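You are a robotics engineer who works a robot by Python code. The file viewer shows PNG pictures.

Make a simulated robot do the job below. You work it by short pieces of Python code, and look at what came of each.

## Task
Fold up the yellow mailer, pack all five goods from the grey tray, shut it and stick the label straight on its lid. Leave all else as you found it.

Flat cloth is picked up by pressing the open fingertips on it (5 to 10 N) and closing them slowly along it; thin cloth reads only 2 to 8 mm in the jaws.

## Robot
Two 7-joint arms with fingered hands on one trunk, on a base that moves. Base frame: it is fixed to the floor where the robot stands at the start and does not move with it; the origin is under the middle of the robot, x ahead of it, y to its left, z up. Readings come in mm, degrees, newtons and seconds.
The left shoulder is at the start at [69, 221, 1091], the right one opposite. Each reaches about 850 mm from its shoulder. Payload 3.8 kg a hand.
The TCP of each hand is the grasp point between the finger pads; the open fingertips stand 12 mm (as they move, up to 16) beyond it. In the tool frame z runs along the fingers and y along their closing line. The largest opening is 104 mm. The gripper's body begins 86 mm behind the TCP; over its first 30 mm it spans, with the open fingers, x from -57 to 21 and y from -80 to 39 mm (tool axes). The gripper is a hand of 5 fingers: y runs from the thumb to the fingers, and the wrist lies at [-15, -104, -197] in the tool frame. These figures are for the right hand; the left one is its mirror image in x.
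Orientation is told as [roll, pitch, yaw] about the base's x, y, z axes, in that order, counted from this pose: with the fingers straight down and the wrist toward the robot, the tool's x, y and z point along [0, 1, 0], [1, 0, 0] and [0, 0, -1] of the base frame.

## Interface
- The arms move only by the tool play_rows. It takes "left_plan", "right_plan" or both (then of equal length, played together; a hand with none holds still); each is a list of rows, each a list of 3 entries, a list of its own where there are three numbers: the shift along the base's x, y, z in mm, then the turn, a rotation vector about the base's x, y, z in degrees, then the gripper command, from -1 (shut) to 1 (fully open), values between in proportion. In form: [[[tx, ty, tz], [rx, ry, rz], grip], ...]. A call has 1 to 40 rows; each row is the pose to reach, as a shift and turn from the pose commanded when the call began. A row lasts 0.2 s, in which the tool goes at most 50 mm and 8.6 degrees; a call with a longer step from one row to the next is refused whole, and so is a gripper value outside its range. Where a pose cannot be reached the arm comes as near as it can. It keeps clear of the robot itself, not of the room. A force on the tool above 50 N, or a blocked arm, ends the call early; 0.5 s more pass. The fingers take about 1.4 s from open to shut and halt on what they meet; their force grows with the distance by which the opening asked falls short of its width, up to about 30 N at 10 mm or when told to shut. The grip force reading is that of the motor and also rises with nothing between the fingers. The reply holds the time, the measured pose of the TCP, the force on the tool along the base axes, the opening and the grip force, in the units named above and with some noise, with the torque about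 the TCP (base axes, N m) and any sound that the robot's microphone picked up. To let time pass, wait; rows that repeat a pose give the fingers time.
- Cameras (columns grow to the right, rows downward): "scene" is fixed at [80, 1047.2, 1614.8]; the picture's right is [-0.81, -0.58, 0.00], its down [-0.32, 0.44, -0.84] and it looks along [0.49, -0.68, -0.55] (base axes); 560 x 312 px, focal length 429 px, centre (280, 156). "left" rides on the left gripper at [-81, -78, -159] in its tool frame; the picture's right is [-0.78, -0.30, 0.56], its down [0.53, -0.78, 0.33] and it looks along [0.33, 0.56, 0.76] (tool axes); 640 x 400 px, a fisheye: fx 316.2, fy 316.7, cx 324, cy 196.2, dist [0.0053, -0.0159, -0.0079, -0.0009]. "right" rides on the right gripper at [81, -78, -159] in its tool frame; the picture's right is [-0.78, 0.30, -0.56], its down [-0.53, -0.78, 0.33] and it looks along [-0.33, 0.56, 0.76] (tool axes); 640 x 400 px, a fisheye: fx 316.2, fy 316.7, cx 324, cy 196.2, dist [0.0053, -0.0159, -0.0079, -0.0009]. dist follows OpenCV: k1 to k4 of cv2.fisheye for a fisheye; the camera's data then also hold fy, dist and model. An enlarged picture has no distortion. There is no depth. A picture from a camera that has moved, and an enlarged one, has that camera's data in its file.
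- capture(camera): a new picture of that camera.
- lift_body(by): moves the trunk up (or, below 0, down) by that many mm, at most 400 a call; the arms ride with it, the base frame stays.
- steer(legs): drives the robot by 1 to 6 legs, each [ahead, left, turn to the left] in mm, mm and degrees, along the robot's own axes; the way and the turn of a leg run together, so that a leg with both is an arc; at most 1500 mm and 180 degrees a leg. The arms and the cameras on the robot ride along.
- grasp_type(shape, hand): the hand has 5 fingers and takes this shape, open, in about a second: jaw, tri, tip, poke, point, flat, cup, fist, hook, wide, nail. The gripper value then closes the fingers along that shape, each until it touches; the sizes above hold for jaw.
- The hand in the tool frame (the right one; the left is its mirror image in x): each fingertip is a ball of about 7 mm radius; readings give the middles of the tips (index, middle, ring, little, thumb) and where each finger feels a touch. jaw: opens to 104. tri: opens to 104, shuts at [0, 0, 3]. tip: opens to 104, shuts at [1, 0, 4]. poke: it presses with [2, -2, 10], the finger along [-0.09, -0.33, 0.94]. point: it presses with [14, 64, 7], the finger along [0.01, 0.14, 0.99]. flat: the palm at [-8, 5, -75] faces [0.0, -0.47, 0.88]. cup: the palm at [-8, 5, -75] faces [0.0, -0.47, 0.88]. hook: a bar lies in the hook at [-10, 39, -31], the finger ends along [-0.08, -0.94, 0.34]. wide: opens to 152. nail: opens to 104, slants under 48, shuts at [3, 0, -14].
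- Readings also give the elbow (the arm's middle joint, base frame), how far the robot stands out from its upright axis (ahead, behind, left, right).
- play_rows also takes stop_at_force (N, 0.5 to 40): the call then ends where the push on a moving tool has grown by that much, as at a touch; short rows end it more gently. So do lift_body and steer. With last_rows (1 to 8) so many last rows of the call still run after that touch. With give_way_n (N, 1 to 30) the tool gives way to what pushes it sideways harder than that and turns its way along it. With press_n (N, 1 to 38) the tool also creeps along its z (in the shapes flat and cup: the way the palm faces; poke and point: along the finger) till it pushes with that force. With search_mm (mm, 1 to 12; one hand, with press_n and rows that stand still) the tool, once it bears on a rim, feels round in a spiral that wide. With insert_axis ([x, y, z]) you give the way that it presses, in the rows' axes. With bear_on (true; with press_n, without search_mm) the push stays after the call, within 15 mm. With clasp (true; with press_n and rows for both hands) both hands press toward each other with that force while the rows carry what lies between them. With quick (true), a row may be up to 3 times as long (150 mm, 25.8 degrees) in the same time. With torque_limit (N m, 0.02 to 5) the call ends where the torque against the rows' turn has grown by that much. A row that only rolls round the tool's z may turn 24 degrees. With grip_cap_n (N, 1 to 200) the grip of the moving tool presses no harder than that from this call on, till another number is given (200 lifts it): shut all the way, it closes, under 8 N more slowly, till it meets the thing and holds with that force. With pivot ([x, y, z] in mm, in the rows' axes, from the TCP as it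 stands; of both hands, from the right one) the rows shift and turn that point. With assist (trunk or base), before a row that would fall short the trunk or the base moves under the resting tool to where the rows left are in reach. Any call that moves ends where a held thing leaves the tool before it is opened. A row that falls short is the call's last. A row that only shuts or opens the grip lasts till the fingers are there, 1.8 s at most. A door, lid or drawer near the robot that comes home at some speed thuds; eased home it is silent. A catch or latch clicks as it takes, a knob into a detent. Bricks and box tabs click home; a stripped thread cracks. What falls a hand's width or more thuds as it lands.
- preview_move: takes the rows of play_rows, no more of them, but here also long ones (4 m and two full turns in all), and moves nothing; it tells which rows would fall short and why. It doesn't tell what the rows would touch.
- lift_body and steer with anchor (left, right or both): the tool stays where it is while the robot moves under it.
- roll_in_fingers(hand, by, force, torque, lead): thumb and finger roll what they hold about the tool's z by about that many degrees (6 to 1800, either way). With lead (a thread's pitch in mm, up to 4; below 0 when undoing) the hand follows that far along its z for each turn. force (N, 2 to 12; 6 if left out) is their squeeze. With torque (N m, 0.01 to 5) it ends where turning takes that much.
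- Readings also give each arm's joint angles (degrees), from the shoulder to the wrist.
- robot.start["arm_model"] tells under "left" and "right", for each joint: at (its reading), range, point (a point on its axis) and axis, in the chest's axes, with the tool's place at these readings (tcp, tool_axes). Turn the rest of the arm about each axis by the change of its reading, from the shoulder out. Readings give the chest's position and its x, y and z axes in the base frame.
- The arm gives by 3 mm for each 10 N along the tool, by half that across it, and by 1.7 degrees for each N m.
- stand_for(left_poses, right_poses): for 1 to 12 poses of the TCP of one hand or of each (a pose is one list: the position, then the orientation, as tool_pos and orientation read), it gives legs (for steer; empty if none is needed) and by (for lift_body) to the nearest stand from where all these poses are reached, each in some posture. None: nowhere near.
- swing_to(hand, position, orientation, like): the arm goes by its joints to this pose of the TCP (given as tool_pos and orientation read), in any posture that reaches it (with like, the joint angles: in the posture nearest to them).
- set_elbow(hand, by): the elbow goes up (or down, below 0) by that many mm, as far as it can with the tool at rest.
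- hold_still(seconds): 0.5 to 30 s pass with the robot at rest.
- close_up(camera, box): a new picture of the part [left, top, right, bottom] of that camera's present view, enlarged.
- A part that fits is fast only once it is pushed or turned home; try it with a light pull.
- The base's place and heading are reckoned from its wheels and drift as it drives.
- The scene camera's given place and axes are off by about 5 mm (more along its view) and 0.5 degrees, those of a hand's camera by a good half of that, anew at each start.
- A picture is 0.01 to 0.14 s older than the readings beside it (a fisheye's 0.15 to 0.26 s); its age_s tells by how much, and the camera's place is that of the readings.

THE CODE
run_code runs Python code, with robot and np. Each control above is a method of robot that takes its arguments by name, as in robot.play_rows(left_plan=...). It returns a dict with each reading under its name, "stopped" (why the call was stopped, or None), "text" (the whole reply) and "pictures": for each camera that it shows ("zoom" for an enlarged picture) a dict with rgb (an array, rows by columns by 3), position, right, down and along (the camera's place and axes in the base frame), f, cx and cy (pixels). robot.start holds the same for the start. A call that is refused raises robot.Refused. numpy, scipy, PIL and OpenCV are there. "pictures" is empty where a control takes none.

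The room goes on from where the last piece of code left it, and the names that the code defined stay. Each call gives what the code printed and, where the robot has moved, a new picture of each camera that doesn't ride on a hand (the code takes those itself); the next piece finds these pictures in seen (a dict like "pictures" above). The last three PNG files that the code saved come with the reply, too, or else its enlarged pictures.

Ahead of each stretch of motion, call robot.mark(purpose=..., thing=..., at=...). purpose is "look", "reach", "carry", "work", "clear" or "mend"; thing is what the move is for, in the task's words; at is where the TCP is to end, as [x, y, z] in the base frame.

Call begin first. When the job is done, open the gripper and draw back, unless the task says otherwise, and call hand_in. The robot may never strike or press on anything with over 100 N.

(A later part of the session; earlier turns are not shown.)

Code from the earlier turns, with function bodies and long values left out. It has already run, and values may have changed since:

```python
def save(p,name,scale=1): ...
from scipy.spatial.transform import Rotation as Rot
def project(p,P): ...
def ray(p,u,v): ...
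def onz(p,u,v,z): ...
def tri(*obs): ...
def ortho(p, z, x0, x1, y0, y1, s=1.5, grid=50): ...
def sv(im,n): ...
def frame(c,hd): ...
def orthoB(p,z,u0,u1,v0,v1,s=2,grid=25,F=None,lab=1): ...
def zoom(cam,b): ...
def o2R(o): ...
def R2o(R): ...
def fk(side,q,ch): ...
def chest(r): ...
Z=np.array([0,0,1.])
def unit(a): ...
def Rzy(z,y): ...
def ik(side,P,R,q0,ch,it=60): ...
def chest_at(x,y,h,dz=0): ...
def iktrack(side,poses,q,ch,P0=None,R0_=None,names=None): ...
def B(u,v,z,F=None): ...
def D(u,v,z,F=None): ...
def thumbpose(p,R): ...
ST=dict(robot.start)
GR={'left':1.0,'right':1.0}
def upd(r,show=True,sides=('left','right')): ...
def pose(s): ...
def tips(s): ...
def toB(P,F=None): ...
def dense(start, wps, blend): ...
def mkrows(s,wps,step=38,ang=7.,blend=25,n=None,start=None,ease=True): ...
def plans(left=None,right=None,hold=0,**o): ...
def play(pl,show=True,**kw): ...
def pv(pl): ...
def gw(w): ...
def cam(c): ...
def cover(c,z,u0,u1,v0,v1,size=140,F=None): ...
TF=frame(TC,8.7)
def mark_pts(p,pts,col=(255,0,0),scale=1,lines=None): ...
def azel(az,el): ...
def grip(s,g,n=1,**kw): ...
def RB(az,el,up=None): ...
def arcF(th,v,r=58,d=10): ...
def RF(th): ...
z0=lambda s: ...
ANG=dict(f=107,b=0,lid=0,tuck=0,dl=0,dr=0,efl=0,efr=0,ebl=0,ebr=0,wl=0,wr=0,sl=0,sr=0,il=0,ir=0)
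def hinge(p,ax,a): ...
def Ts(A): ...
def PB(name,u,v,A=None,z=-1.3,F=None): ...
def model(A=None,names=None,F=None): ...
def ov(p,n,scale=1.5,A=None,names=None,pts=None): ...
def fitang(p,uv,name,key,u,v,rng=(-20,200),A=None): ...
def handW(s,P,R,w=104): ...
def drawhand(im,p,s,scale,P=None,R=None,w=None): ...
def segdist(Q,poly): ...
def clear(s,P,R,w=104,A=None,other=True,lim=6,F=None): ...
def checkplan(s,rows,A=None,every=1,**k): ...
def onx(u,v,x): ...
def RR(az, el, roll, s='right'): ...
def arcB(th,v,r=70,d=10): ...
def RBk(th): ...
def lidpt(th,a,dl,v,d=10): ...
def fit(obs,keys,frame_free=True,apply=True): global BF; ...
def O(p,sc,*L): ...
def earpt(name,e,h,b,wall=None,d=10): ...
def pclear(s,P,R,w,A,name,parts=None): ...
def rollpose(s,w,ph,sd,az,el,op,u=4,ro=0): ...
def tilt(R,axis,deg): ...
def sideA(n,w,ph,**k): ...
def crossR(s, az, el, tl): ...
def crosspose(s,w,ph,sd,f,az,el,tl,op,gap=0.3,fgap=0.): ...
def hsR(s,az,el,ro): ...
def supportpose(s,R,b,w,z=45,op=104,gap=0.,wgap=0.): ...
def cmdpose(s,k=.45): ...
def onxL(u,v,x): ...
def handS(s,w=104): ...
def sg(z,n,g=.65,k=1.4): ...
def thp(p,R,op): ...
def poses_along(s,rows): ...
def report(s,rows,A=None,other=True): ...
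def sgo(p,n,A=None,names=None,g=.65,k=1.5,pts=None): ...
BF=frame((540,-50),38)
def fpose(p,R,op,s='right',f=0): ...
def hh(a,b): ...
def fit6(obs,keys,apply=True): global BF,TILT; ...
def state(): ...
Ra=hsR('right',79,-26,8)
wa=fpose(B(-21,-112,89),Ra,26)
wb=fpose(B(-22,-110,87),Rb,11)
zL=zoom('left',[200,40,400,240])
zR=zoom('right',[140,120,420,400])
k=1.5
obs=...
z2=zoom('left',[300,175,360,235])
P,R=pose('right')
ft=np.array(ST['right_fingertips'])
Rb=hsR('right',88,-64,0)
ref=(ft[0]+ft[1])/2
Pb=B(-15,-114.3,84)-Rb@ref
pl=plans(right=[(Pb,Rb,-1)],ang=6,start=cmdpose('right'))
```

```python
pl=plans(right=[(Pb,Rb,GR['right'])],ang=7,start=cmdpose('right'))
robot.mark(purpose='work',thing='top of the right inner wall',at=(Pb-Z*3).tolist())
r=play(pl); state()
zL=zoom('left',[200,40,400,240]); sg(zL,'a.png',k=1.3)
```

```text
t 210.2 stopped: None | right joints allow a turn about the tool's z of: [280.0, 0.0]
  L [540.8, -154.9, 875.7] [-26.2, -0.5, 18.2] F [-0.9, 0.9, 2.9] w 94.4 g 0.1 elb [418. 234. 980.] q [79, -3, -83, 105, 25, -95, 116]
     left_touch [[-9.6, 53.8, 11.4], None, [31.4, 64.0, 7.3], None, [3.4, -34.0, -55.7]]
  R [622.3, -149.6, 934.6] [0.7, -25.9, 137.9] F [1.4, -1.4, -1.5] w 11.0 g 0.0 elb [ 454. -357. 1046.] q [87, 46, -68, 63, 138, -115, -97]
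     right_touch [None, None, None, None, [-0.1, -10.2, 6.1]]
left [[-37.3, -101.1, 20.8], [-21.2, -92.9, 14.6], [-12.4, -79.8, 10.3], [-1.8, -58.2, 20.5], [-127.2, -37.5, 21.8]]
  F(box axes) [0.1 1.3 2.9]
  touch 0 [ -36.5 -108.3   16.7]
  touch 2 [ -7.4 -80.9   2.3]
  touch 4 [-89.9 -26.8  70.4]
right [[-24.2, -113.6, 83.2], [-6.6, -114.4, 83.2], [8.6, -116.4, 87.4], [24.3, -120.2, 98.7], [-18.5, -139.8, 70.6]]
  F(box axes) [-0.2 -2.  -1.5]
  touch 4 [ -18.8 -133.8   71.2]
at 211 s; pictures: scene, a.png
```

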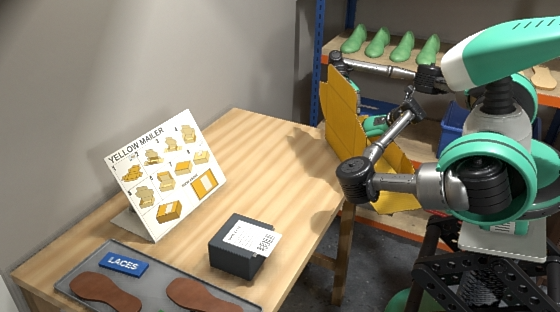

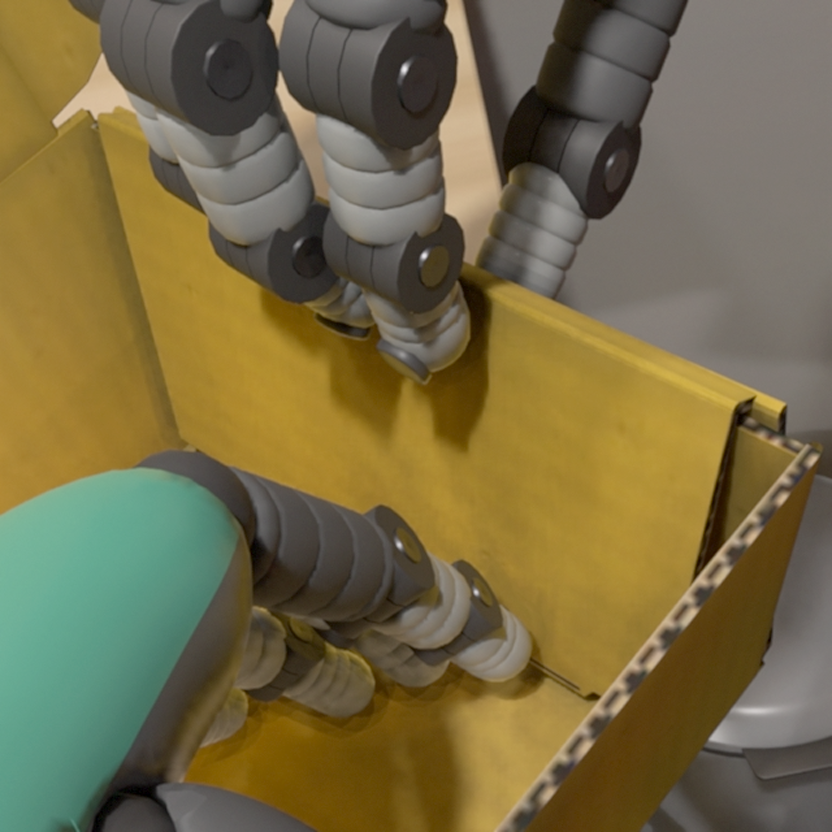

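```python
print(ST['right_fingertips'],ST['left_fingertips'])
Al=dict(ANG,wr=85,sr=60,ir=118)
PL,RL=pose('left')
for u0 in (18,24):
  for z in (36,46):
    R=hsR('right',90,-86,0); P=B(u0,-118,z)
    print(u0,z,clear('right',P,R,16,Al,lim=4),hh((PL,RL,95),(P,R,16)))
R1=hsR('right',89,-76,0); R2=hsR('right',90,-87,0)
wp=[(B(4,-123,72),R1,gw(16)),(B(20,-119.5,62),R2,gw(16)),(B(22,-118,40),R2,gw(16))]
pl=plans(right=wp,ang=7,step=16,blend=10); report('right',pl['right_plan'],Al); pv(pl)
pS=cam('scene'); zR=zoom('right',[100,100,420,400]); sgo(zR,'b.png',names=['wr','ir','f'],k=1.3)
```

```text
[[6.0, 13.0, 4.1], [-11.6, 12.9, 3.8], [-26.8, 13.4, -0.8], [-42.5, 15.4, -12.6], [-0.6, -15.8, 4.0]] [[-6.3, 49.4, 5.1], [10.3, 58.7, 4.0], [26.4, 59.3, 0.9], [43.3, 57.1, -18.9], [-1.0, -60.5, 0.3]]
18 36 ['ebr:l0 4', 'wr:th0 1', 'HAND:i2-m2 7'] (7.0, 'm2', 'i2')
18 46 ['ebr:l0 4', 'wr:th0 0', 'HAND:i2-m2 11'] (10.7, 'm2', 'i2')
24 36 ['ebr:l0 4', 'wr:th0 1', 'HAND:i2-m2 12'] (12.1, 'm2', 'i2')
24 46 ['ebr:l0 4', 'wr:th0 0', 'HAND:i2-m2 16'] (15.5, 'm2', 'i2')
0 12 ['wr:th0 2', 'ir:r0 0', 'HAND:i0-i3 17'] [[-18, -112, 80], [-1, -113, 80], [-13, -137, 71]]
1 15 ['ebr:r0 1', 'wr:th0 2', 'ir:r0 2', 'HAND:i0-i2 17'] [[-7, -109, 74], [10, -109, 74], [-1, -137, 67]]
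2 16 ['ebr:r0 1', 'wr:th0 2', 'ir:r0 5', 'HAND:i0-m2 19'] [[4, -106, 67], [20, -106, 67], [9, -136, 64]]
3 16 ['ebr:r0 3', 'wr:th0 1', 'ir:m0 6', 'HAND:i1-m2 18'] [[12, -104, 58], [29, -104, 58], [18, -134, 57]]
4 16 ['ebr:l0 4', 'wr:th0 1', 'ir:i0 5', 'HAND:i2-m2 14'] [[15, -103, 44], [32, -103, 44], [21, -133, 44]]
5 16 ['ebr:l0 4', 'wr:th0 1', 'ir:i0 5', 'HAND:i2-m2 11'] [[16, -103, 37], [33, -103, 37], [22, -133, 37]]
rows 6 every row is in reach
right fingertips at the last pose, as now bent (base frame): [[627.0, -108.0, 890.0], [638.0, -95.0, 890.0], [648.0, -83.0, 894.0], [657.0, -70.0, 906.0], [651.0, -120.0, 890.0]]
at 215 s; pictures: scene, b.png
```

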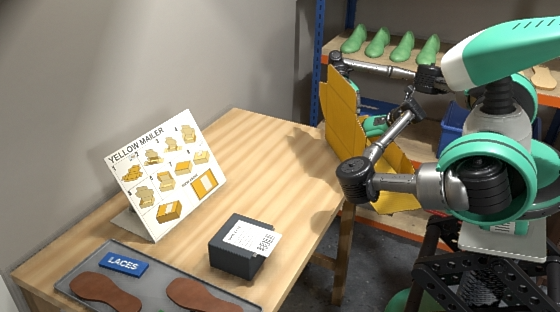

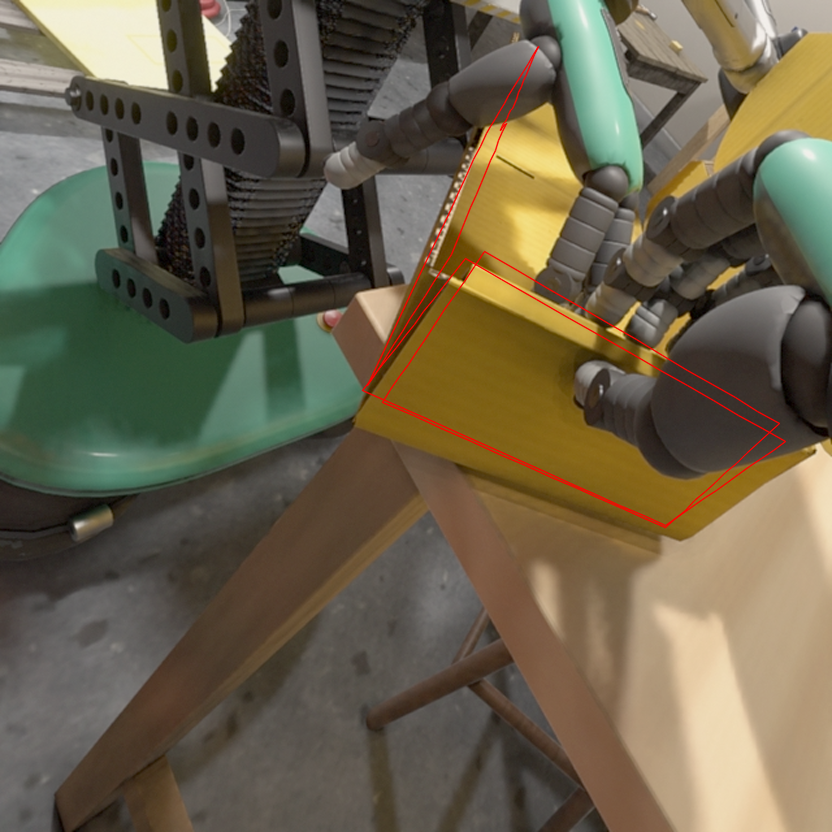

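```python
zL=zoom('left',[170,30,430,290]); sg(zL,'a.png',k=1.5); sg(zR,'b.png',k=1.5); zS=zoom('scene',[290,50,430,230]); sg(zS,'c.png',k=1.5,g=.8)
```

```text
at 218 s; pictures: a.png, b.png, c.png
```

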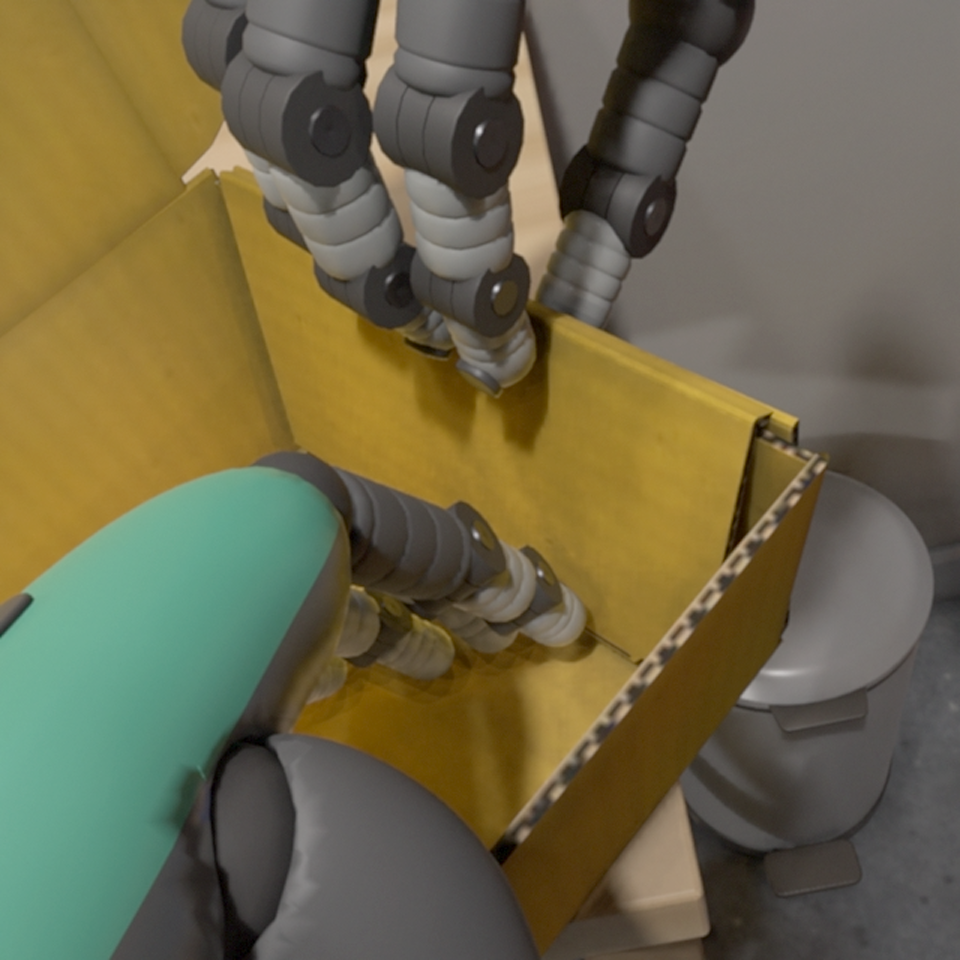

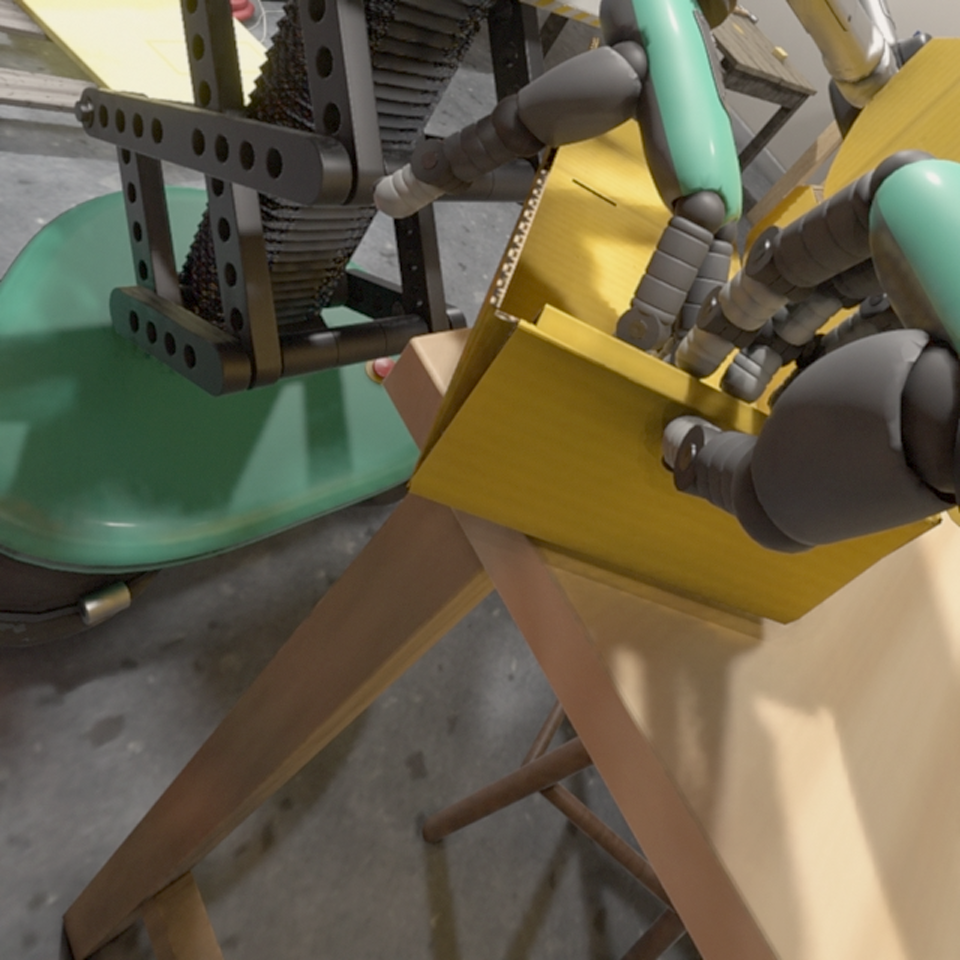

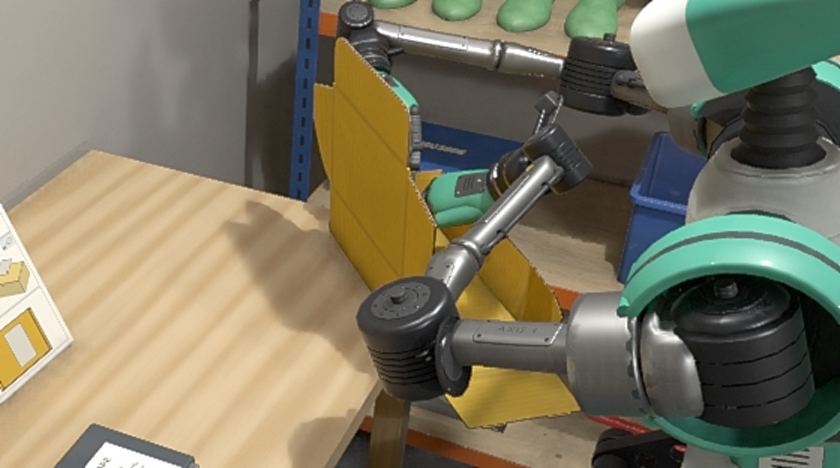

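```python
k=1.5
obs=O(zL,k,('wr',-75.5,-196,796,421),('wr',75.5,-196,238,168),('wr',-75.5,-120,787,622),('ir',-71,-202,757,420),('ir',71,-202,221,176),('b',149.5,-110,186,186,0),('f',-149,-117,823,459))+O(zR,k,('wr',-75.5,-196,522,321),('wr',75.5,-196,940,520),('wr',75.5,-120,786,621,-2),('wr',-75.5,-120,411,490,-2),('ir',-71,-202,545,307),('f',-149,-117,496,313))+O(zS,k,('il',-68.5,274.5,580+6,412+2),('il',68.5,274.5,470+6,428+2))
x=fit6(obs,['wr','sr','b','f'])
state()
for nm,a,b in [('strip in front',(757,420),(545,307)),('outer top front',(796,421),(522,321)),('outer bottom front',(787,622),(411,490)),('outer top back',(238,168),(940,520))]:
    X,e=tri((zL,a[0]/k,a[1]/k),(zR,b[0]/k,b[1]/k)); print(nm,toB(X),e)
print('centre in TF',toB(B(0,0,0),TF))
```

```text
frame [546.7 -62.4  51.6] dz,roll(u),pitch(v) [-2.1 -3.8 -2.9] {'wr': 89.9, 'sr': 64.2, 'b': 81.4, 'f': 83.6} res [0.4 1.3 2.9 0.8 1.9 0.5 0.3 0.9 3.9 3.5 0.7 1.5 1.5 3.7 1.7]
left [[-39.3, -86.6, 20.8], [-23.0, -78.9, 14.6], [-13.8, -66.1, 10.3], [-2.5, -44.9, 20.5], [-127.2, -20.3, 21.8]]
  F(box axes) [0.1 1.3 2.9]
  touch 0 [-38.8 -93.9  16.7]
  touch 2 [ -8.9 -67.3   2.3]
  touch 4 [-89.7 -10.8  70.4]
right [[-26.6, -99.6, 83.2], [-9.0, -100.9, 83.2], [6.1, -103.3, 87.4], [21.7, -107.6, 98.7], [-21.7, -125.9, 70.6]]
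  F(box axes) [-0.2 -2.  -1.5]
  touch 4 [ -21.8 -119.9   71.2]
strip in front [ -76.1 -109.5   79.8] [0.6, 0.6]
outer top front [ -80.  -115.1   76.7] [0.5, 0.5]
outer bottom front [ -75.4 -121.2    3.1] [0.8, 0.8]
outer top back [  74.2 -115.5   83.5] [1.7, 1.7]
centre in TF [ 26.9 107.6   0. ]
at 218 s; pictures: none, as the robot has not moved
```

```python
R1=hsR('right',89,-74,0); R2=hsR('right',90,-88,0)
wp=[(B(0,-110,76),R1,gw(18)),(B(20,-108.5,68),R2,gw(20)),(B(22,-109,47),R2,gw(20))]
pl=plans(right=wp,ang=7,step=16,blend=10); report('right',pl['right_plan'],dict(ANG,wr=94,sr=55,ir=110)); pv(pl)
print(hh((PL,RL,95),(B(22,-114,47),R2,8)))
```

```text
0 13 ['efr:th0 2', 'wr:th0 0', 'ir:r0 2', 'HAND:i0-i3 17'] [[-20, -98, 81], [-3, -99, 81], [-15, -124, 72]]
1 17 ['efr:th0 6', 'wr:th0 1', 'ir:r0 5', 'HAND:i0-i2 19'] [[-8, -94, 77], [9, -95, 77], [-3, -125, 70]]
2 19 ['ebr:th0 2', 'wr:th0 1', 'HAND:i0-m2 22'] [[2, -92, 72], [19, -93, 72], [8, -125, 67]]
3 20 ['ebr:th0 -0', 'wr:th0 1', 'HAND:i1-m2 22'] [[11, -92, 65], [28, -92, 65], [17, -125, 64]]
4 20 ['ebr:th0 -0', 'wr:th0 1', 'ir:i0 4', 'HAND:i1-m2 18'] [[15, -92, 51], [32, -92, 51], [21, -126, 51]]
5 20 ['ebr:th0 0', 'wr:th0 0', 'ir:i0 2', 'HAND:i2-m2 16'] [[16, -92, 44], [33, -92, 44], [22, -126, 44]]
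rows 6 every row is in reach
right fingertips at the last pose, as now bent (base frame): [[631.0, -108.0, 897.0], [642.0, -95.0, 897.0], [652.0, -83.0, 901.0], [660.0, -70.0, 913.0], [655.0, -120.0, 897.0]]
(19.8, 'm2', 'i2')
at 220 s; pictures: scene
```

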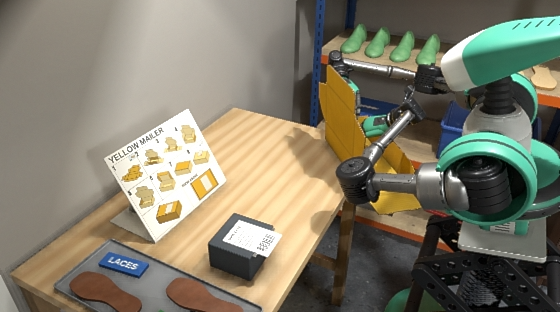

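```python
wp=[(B(0,-110.5,76),R1,gw(18)),(B(20,-109.5,68),R2,gw(20)),(B(22,-110,47),R2,gw(20))]
pl=plans(right=wp,ang=7,step=16,blend=10)
robot.mark(purpose='reach',thing='right double wall of the mailer',at=B(22,-114,47).tolist())
r=play(pl); state()
P,R=pose('right'); d=B(22,-114,46)-P
r=play({'right_plan':[[(d*t).tolist(),[0,0,0],g] for t,g in ((.5,gw(12)),(1,gw(4)),(1,-1),(1,-1))]},grip_cap_n=15); state()
zL=zoom('left',[170,30,430,290]); sg(zL,'a.png',k=1.3); pR=cam('right'); sg(pR,'b.png')
```

```text
t 222.8 stopped: None | right joints allow a turn about the tool's z of: [270.0, -80.0]
  L [541.0, -153.7, 875.5] [-26.2, -0.4, 18.2] F [-1.4, 1.4, 0.4] w 94.7 g 0.0 elb [418. 233. 982.] q [79, -3, -83, 105, 25, -95, 116]
     left_touch [[-10.0, 54.6, 11.3], None, None, None, None]
  R [645.3, -112.3, 900.9] [-0.4, -2.0, 141.6] F [0.6, -0.9, 0.0] w 19.2 g 0.1 elb [ 462. -341. 1054.] q [91, 43, -71, 74, 118, -105, -97]
     right_touch [None, None, None, None, [0.7, -12.5, 2.9]]
left [[-38.2, -86.0, 20.6], [-22.0, -78.3, 14.3], [-12.7, -65.5, 10.0], [-1.5, -44.3, 20.2], [-126.2, -19.7, 21.7]]
  F(box axes) [0.2 2.  0.4]
  touch 0 [-37.2 -94.   16.7]
right [[16.4, -91.1, 43.5], [33.5, -91.4, 44.2], [48.9, -91.2, 48.0], [64.1, -89.4, 60.8], [21.8, -127.6, 43.5]]
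  F(box axes) [-0.3 -1.   0. ]
  touch 4 [  21.4 -120.7   44.1]
t 224.4 stopped: None | right joints allow a turn about the tool's z of: [260.0, -80.0]
  L [541.1, -153.8, 875.4] [-26.2, -0.4, 18.2] F [0.0, -0.1, -0.3] w 97.2 g 0.1 elb [418. 233. 982.] q [79, -3, -83, 105, 25, -95, 116]
     left_mean force [0.18, 0.32, -0.15]
  R [650.3, -116.2, 898.6] [-0.4, -2.1, 141.6] F [-0.8, -0.3, 0.3] w 13.4 g 14.5 elb [ 466. -343. 1054.] q [91, 43, -71, 72, 118, -106, -98]
     right_mean force [-0.41, 0.03, 0.02]
     right_touch [[5.5, 6.8, 2.7], [-11.2, 5.5, 2.1], [-27.4, 6.5, -0.3], None, [0.9, -4.2, 1.4]]
left [[-33.6, -87.7, 21.5], [-22.0, -78.5, 14.2], [-12.7, -65.6, 9.9], [-1.5, -44.4, 20.1], [-126.2, -19.9, 21.6]]
  F(box axes) [-0.1 -0.1 -0.3]
right [[15.8, -102.8, 42.8], [33.1, -101.8, 42.2], [48.3, -103.8, 45.8], [64.6, -103.4, 56.8], [21.5, -123.7, 43.8]]
  F(box axes) [-0.7  0.4  0.3]
  touch 0 [  16.6 -107.7   42.6]
  touch 1 [  33.3 -109.1   43.3]
  touch 2 [  49.5 -108.2   45.8]
  touch 4 [  21.2 -118.8   43.5]
at 226 s; pictures: scene, a.png, b.png
```

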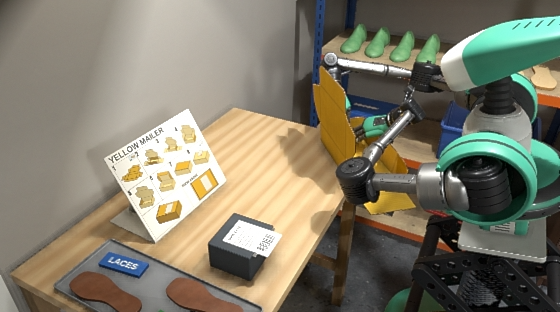

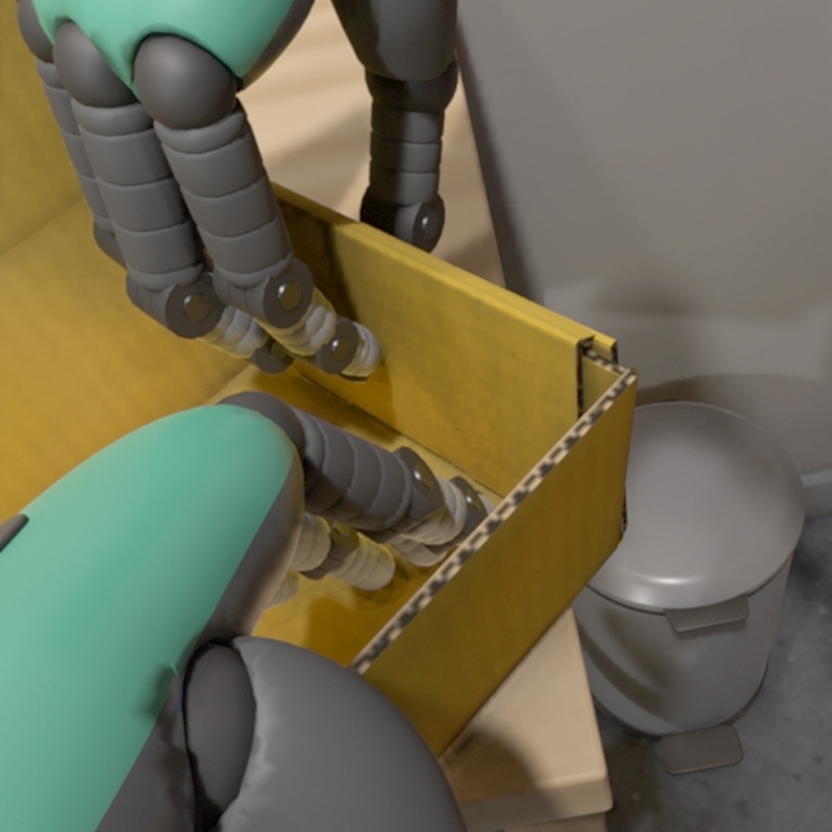

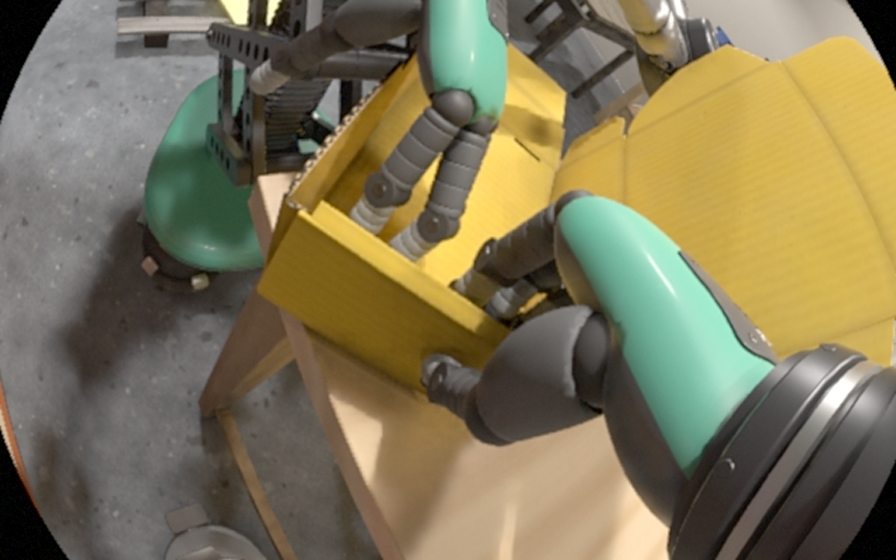

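```python
obs=O(zL,1.3,('wr',-75.5,-196,614,340),('wr',-75.5,-120,626,521),('ir',-71,-202,580,343),('f',-149,-117,632,373))+O(pR,1.4,('wr',-75.5,-196,300,211),('wr',-75.5,-120,258,290,-2),('ir',-71,-202,321,203),('f',-149,-117,288,200),('b',149.5,117,624,119,0),('il',-68.5,274.5,508,45),('il',68.5,274.5,566,96),('lid',294,110,780,61))
x=fit6(obs,['wr','sr','b','f'])
state()
print('centre in TF',toB(B(0,0,0),TF))
z2=zoom('left',[255,135,345,205]); sg(z2,'a.png',k=1.5,g=.6); sgo(pR,'b.png',k=1.5)
```

```text
frame [556.2 -47.   50.3] dz,roll(u),pitch(v) [ 1.8 -1.1 -2.7] {'wr': 90.4, 'sr': 73.9, 'b': 81.9, 'f': 84.6} res [ 0.5  3.1  0.2  1.5  0.7  1.8  0.2  0.9 16.3 46.2  2.7  1.8]
left [[-49.5, -90.9, 21.5], [-38.1, -81.5, 14.2], [-29.1, -68.4, 9.9], [-18.3, -47.0, 20.1], [-143.6, -25.3, 21.6]]
  F(box axes) [-0.1 -0.1 -0.3]
right [[0.3, -104.9, 42.8], [17.5, -103.5, 42.2], [32.8, -105.1, 45.8], [49.0, -104.4, 56.8], [6.5, -125.7, 43.8]]
  F(box axes) [-0.7  0.4  0.3]
  touch 0 [   1.2 -109.8   42.6]
  touch 1 [  18.  -110.8   43.3]
  touch 2 [  34.1 -109.5   45.8]
  touch 4 [   6.1 -120.8   43.5]
centre in TF [ 38.6 121.4   0. ]
at 228 s; pictures: a.png, b.png
```

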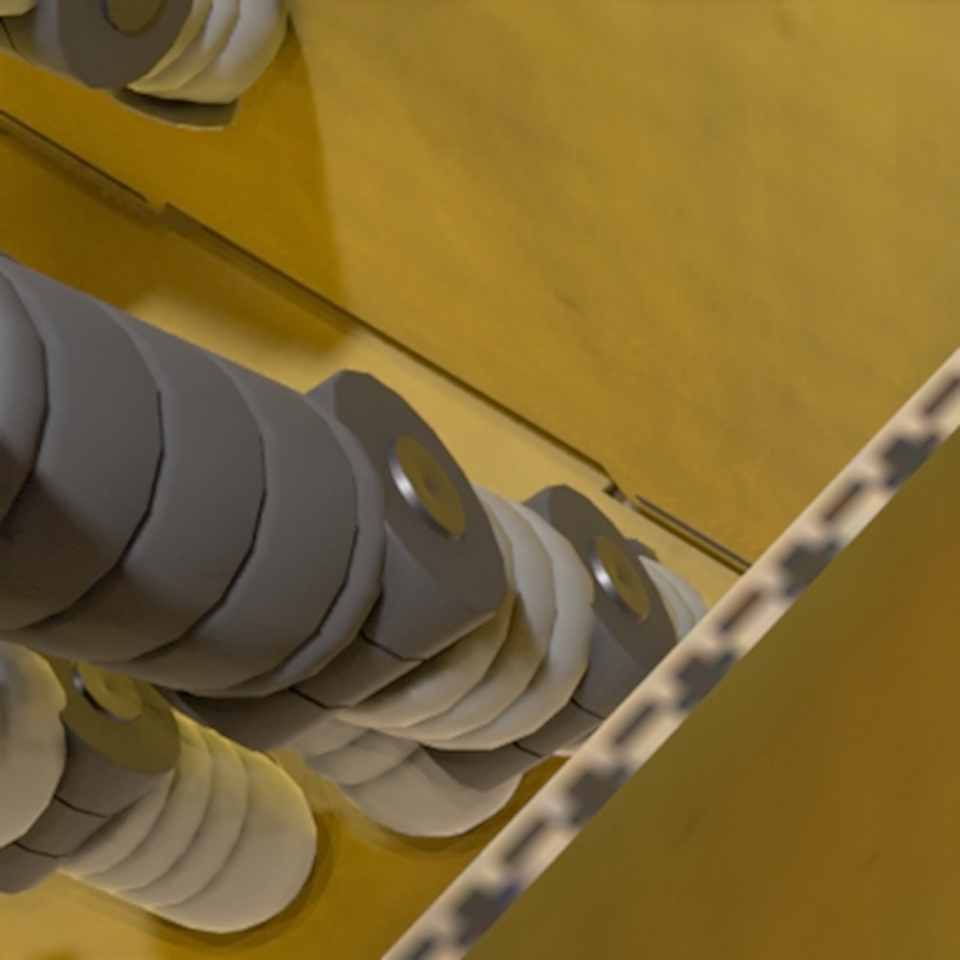

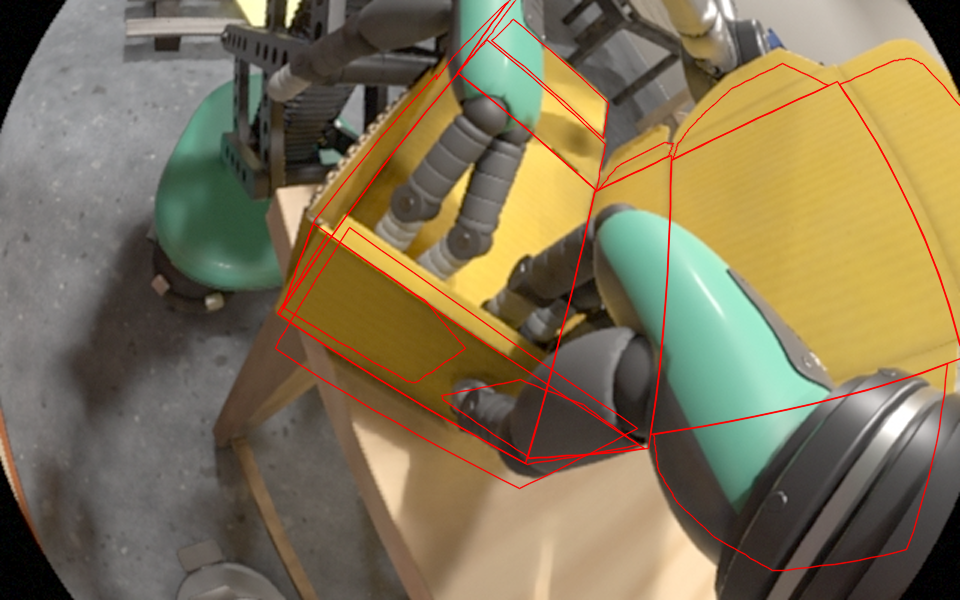

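```python
def TFpt(u,v): return TF[0]+u*TF[1]+v*TF[2]
def move_frame(P,R,F0,F1_):
    a=np.arctan2(F1_[1][1],F1_[1][0])-np.arctan2(F0[1][1],F0[1][0]); Q=Rot.from_euler('z',a).as_matrix()
    return F1_[0]+Q@(P-F0[0]),Q@R
BF0=BF; BFn=frame(TFpt(88,146),35)
PR,RRr=pose('right'); PL,RL=pose('left')
# level the box: undo pitch -2.7 and roll -1.1 about the floor centre, lower by 1.8
Q=Rot.from_rotvec(2.7*BF[2]+1.1*BF[1],degrees=True).as_matrix(); C=B(0,0,1.8)
Pl,Rl=C+Q@(PR-C)-Z*1.8,Q@RRr
Pn,Rn=move_frame(Pl,Rl,BF0,BFn); print('right',toB(Pn,BFn),Pn)
def pokeR(s,d,yd):
    # tool orientation with the poke finger along d and the tool's y toward yd
    f=unit(np.array([-0.09 if s=='right' else 0.09,-0.33,0.94]))
    return Rzy(d,yd)@Rzy(f,[0,1,0]).T
BF=BFn
Rp=pokeR('left',D(.12,-.05,-1),D(np.cos(np.radians(10)),np.sin(np.radians(10)),0))
Ppre=B(-62,-108,112)
print(R2o(Rp), clear('left',Ppre,Rp,20,other=(Pn,Rn,8)), hh((B(-52,-114,86),Rp,0),(Pn,Rn,8)))
BF=BF0
rowsL=mkrows('left',[(PL+Z*88+D(-4,4,0),RL,gw(90)),(Ppre,Rp,gw(20))],step=34,blend=20,n=11)
rowsR=[[[0,0,0],[0,0,0],-1]]*3+mkrows('right',[(Pn+Z*1,Rn,-1)],step=20,ang=4,n=len(rowsL)-3)
print(len(rowsL),len(rowsR)); pl={'left_plan':rowsL,'right_plan':rowsR}
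for a,b in zip(poses_along('left',rowsL),poses_along('right',rowsR)): print(toB(a[0]),round(a[2]),hh(a,(b[0],b[1],8)),clear('left',*a,other=False,lim=3))
pv(pl)
```

```text
right [   8.9 -117.4   40.7] [ 675.87455797 -106.31181565  894.18293038]
[ -9.90858768 -25.42945507  46.90943281] ['HAND:i1-p10 23'] (11.8, 'm2', 'i3')
11 11
[-92.4 -55.9  36.1] 102 (12.5, 'm2', 'i2') []
[-93.7 -54.6  64.7] 97 (14.0, 'm2', 'i3') []
[-94.9 -53.5  93.2] 92 (16.4, 'm2', 'i3') []
[-88.2 -58.8 108.3] 82 (16.2, 'm1', 'i3') []
[-80.1 -65.4 110.4] 72 (17.4, 'm1', 'i3') []
[-71.9 -72.1 110.7] 62 (18.5, 'm1', 'i3') []
[-63.7 -78.8 111. ] 53 (19.8, 'm1', 'i3') []
[-55.5 -85.5 111.3] 44 (21.2, 'm1', 'i3') []
[-47.3 -92.2 111.6] 34 (22.5, 'm1', 'i3') []
[-39.1 -98.8 111.9] 25 (22.9, 'i1', 'p10') []
[ -35.  -102.2  112. ] 20 (22.6, 'i1', 'p10') []
rows 11 left hand would fall short: row 9, 10, 11 (row 9: joint 2 at its end (1 is at the shoulder); short by 7.0 mm and 4.0 degrees; no clear posture reaches the last pose from here; it does with the base -71.0 mm ahead and -71.0 to the left; it does with the tool turned by [-9.0, -10.0, -6.0] degrees about the base axes; with assist the robot looks for a place from which the rows are in reach)
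left fingertips at the last pose, as now bent (base frame): [[652.0, -106.0, 986.0], [644.0, -92.0, 986.0], [632.0, -81.0, 986.0], [612.0, -74.0, 1000.0], [577.0, -180.0, 939.0]]
right fingertips at the last pose, as now bent (base frame): [[664.0, -102.0, 893.0], [677.0, -91.0, 893.0], [692.0, -82.0, 894.0], [705.0, -73.0, 906.0], [680.0, -114.0, 893.0]]
at 231 s; pictures: scene
```

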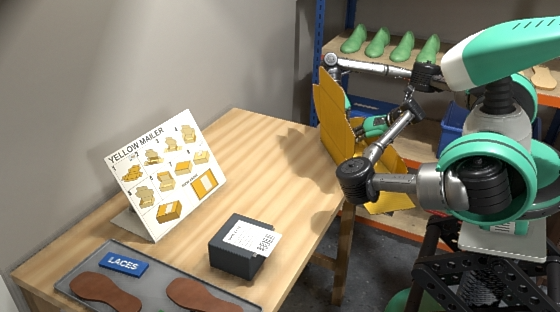

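```python
def pokeW(s,P,R):
    S,N=handS('right',0); keep=[i for i,n in enumerate(N) if n.startswith('p')]; L=[S[i] for i in keep]; M=[N[i] for i in keep]
    def seg(n,a,b,k=5):
        for t in np.linspace(0,1,k): L.append(np.array(a,float)*(1-t)+np.array(b,float)*t); M.append(n)
    seg('i',[12,30,-70,11],[2.6,.3,3.4,7.5],10)
    for n,x,dz in (('m',-11,0),('r',-29,-3),('l',-46,-12)):
        seg(n,[x,30,-70+dz,11],[x,26,-23+dz,10]); seg(n,[x,26,-23+dz,10],[x,-5,-28+dz,9])
    seg('th',[0,-20,-78,16],[0,-44,-38,11]); seg('th',[0,-44,-38,11],[0,-15,-20,9])
    L=np.array(L)
    if s=='left': L[:,0]*=-1
    return P+L[:,:3]@R.T,L[:,3],M
def hh2(a,b):
    X,r,N=a; Y,r2,N2=b
    d=np.linalg.norm(X[:,None]-Y[None],axis=2)-r[:,None]-r2[None]; i,j=np.unravel_index(d.argmin(),d.shape); return round(float(d[i,j]),1),N[i],N2[j]
ch=chest(r); qL=np.array(ST['left_joint angles'])
for cv in (160,190):
  BFn=frame(TFpt(88,cv),35); Pn,Rn=move_frame(Pl,Rl,BF0,BFn)
  for ya,lu,lv in ((-25,.25,.1),(-10,.2,.1),(-10,.2,.2),(0,.12,.2),(5,.12,.1)):
    Rp=pokeR('left',D(lu,-lv,-1,BFn),D(np.cos(np.radians(ya)),np.sin(np.radians(ya)),0,BFn))
    P=B(-55,-113,83,BFn)-Rp@np.array([-2.6,.3,3.4])
    t=robot.preview_move(**plans(left=[(PL+Z*88,RL),(P+Z*25,Rp),(P-Z*8,Rp)]))['text'].split('\n')[0]
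    print(cv,ya,lu,lv,hh2(pokeW('left',P,Rp),handW('right',Pn,Rn,8)),t[:110])
```

```text
160 -25 0.25 0.1 (14.3, 'r', 'i3') every row is in reach
160 -10 0.2 0.1 (20.9, 'r', 'i3') every row is in reach
160 -10 0.2 0.2 (21.1, 'm', 'i3') every row is in reach
160 0 0.12 0.2 (21.0, 'm', 'i3') every row is in reach
160 5 0.12 0.1 (22.5, 'm', 'i3') left hand would fall short: row 9, 10 (row 9: joint 2, 6 at its end (1 is at the shoulder); short by 8.0 mm an
190 -25 0.25 0.1 (14.3, 'r', 'i3') every row is in reach
190 -10 0.2 0.1 (20.9, 'r', 'i3') every row is in reach
190 -10 0.2 0.2 (21.1, 'm', 'i3') every row is in reach
190 0 0.12 0.2 (21.0, 'm', 'i3') every row is in reach
190 5 0.12 0.1 (22.5, 'm', 'i3') every row is in reach
at 236 s; pictures: scene
```

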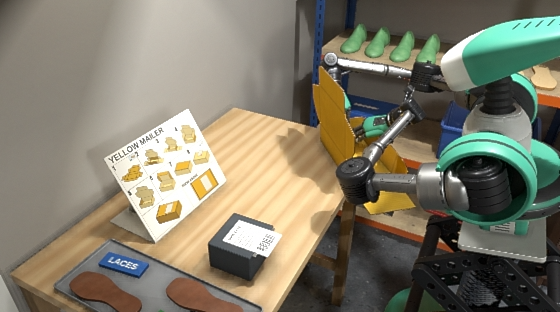

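```python
BFn=frame(TFpt(88,175),35); Pn,Rn=move_frame(Pl,Rl,BF0,BFn)
Rp=pokeR('left',D(.15,-.08,-1,BFn),D(np.cos(np.radians(-10)),np.sin(np.radians(-10)),0,BFn))
Ppre=B(-61,-108,108,BFn)
rowsL=mkrows('left',[(PL+Z*88+D(-6,8,0),RL,gw(86)),(Ppre,Rp,gw(14))],step=34,blend=20,n=11)
rowsR=[[[0,0,0],[0,0,0],-1]]*3+mkrows('right',[(Pn+Z*.5,Rn,-1)],step=20,ang=4,n=len(rowsL)-3)
pl={'left_plan':rowsL,'right_plan':rowsR}
print([hh(a,(b[0],b[1],8))[0] for a,b in zip(poses_along('left',rowsL),poses_along('right',rowsR))])
t=robot.preview_move(**pl)['text']; print(t.split('\n')[0])
if t.startswith('every'):
    robot.mark(purpose='carry',thing='yellow mailer, back onto the table',at=Pn.tolist())
    r=play(pl); BF=BFn
    robot.mark(purpose='reach',thing='top of the right inner wall',at=Ppre.tolist())
    r=upd(robot.grasp_type(shape='poke',hand='left')); state(); print(r['left_fingertips'])
    pL=cam('left'); pR=cam('right'); sgo(pL,'a.png'); sgo(pR,'b.png')
```

```text
[13.4, 15.5, 19.2, 22.7, 23.0, 22.3, 21.9, 21.8, 21.4, 19.8, 19.0]
every row is in reach
t 241.5 stopped: None | left joints allow a turn about the tool's z of: [200.0, -20.0] / right joints allow a turn about the tool's z of: [80.0, -80.0]
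  L [609.3, -108.6, 961.6] [-8.9, -28.3, 26.4] F [-0.3, 1.1, 0.0] w 17.1 g 0.1 elb [ 429.  176. 1125.] q [110, -15, -96, 91, 36, -108, 117]
  R [671.5, -77.4, 897.2] [2.2, -3.1, 126.4] F [-0.4, -2.3, 4.4] w 8.5 g 14.6 elb [ 476. -320. 1056.] q [92, 38, -73, 67, 119, -98, -85]
     right_touch [[5.1, 4.4, 3.3], [-11.9, 3.4, 1.9], [-28.0, 5.1, 0.5], [-43.8, 4.7, -13.2], [-0.6, -4.7, 2.1]]
t 243.1 stopped: None | 
  L [609.1, -109.1, 961.1] [-8.9, -28.3, 26.8] F [-0.6, -0.1, 0.0] w 0.0 g 0.1 elb [ 427.  175. 1128.] q [110, -15, -96, 90, 36, -109, 117]
  R [671.6, -77.1, 896.9] [2.5, -3.3, 126.2] F [1.5, 0.9, 3.7] w 9.2 g 14.8 elb [ 476. -318. 1055.] q [92, 38, -73, 66, 119, -98, -85]
     right_touch [[5.5, 7.1, 4.0], [-10.8, 5.7, 1.9], [-27.0, 2.1, 0.0], None, [1.0, -2.9, 2.1]]
left [[-55.9, -110.1, 106.2], [-79.7, -89.1, 141.8], [-83.2, -71.4, 143.1], [-85.2, -57.4, 148.5], [-78.8, -109.3, 142.2]]
  F(box axes) [-0.5  0.3  0. ]
right [[3.8, -106.1, 40.8], [19.9, -105.6, 40.0], [36.9, -108.3, 42.6], [52.6, -105.4, 55.2], [8.3, -125.0, 41.3]]
  F(box axes) [ 1.7 -0.1  3.7]
  touch 0 [   3.4 -109.8   40.1]
  touch 1 [  19.8 -111.    41.4]
  touch 2 [  36.2 -114.3   42.3]
  touch 4 [   8.2 -119.8   41.2]
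[[-1.5, 3.5, 3.8], [8.9, -3.0, -42.3], [25.1, -7.6, -48.9], [37.4, -8.6, -57.6], [-10.5, 0.5, -37.9]]
at 243 s; pictures: scene, a.png, b.png
```

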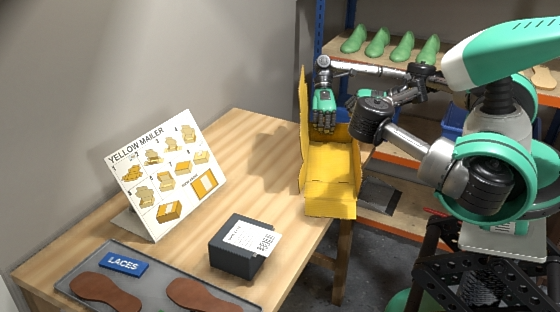

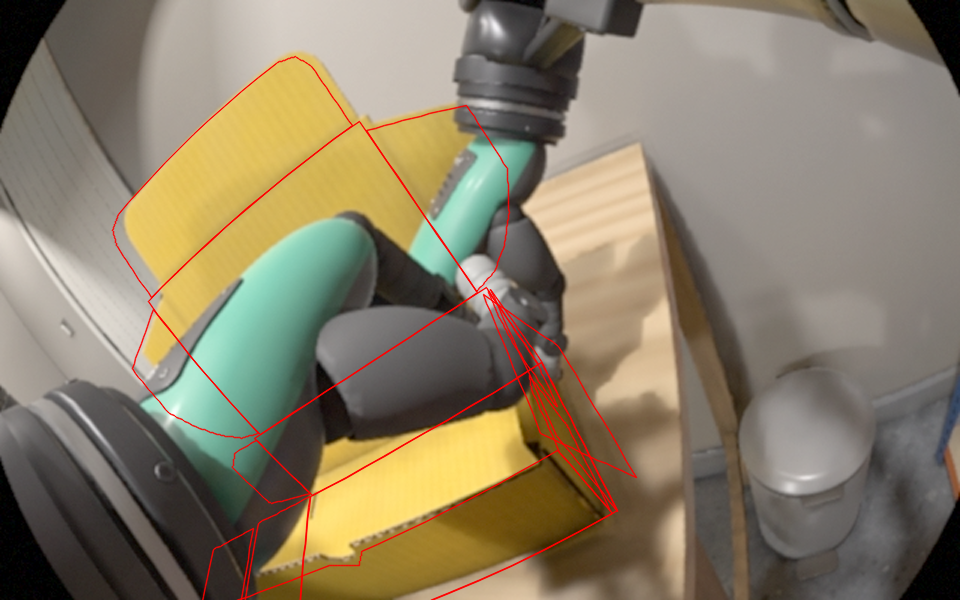

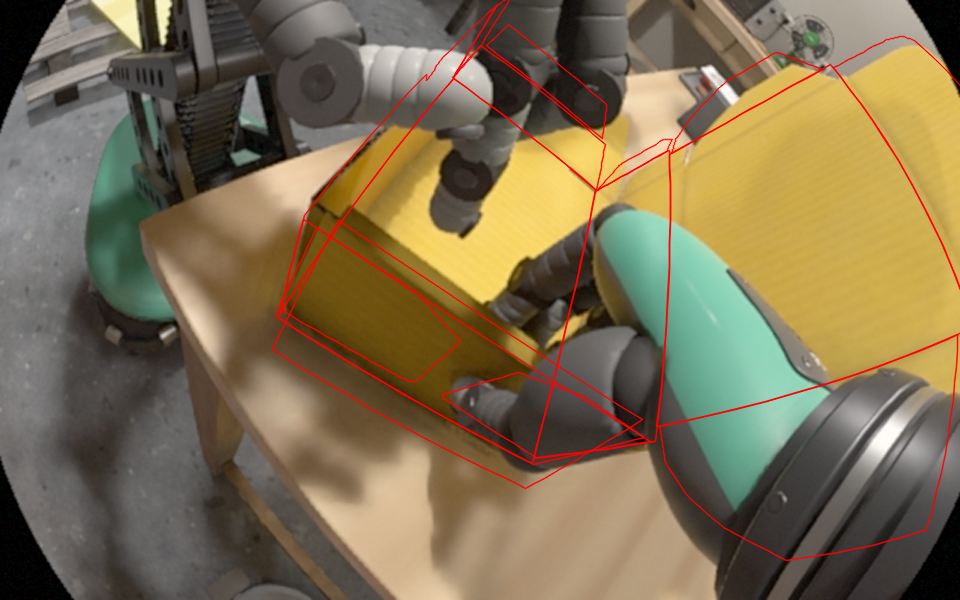

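```python
zL=zoom('left',[300,220,440,360]); zR=zoom('right',[170,100,370,300]); sg(zL,'a.png',k=1.5,g=.5); sg(zR,'b.png',k=1.5,g=.5)
```

```text
at 243 s; pictures: a.png, b.png
```

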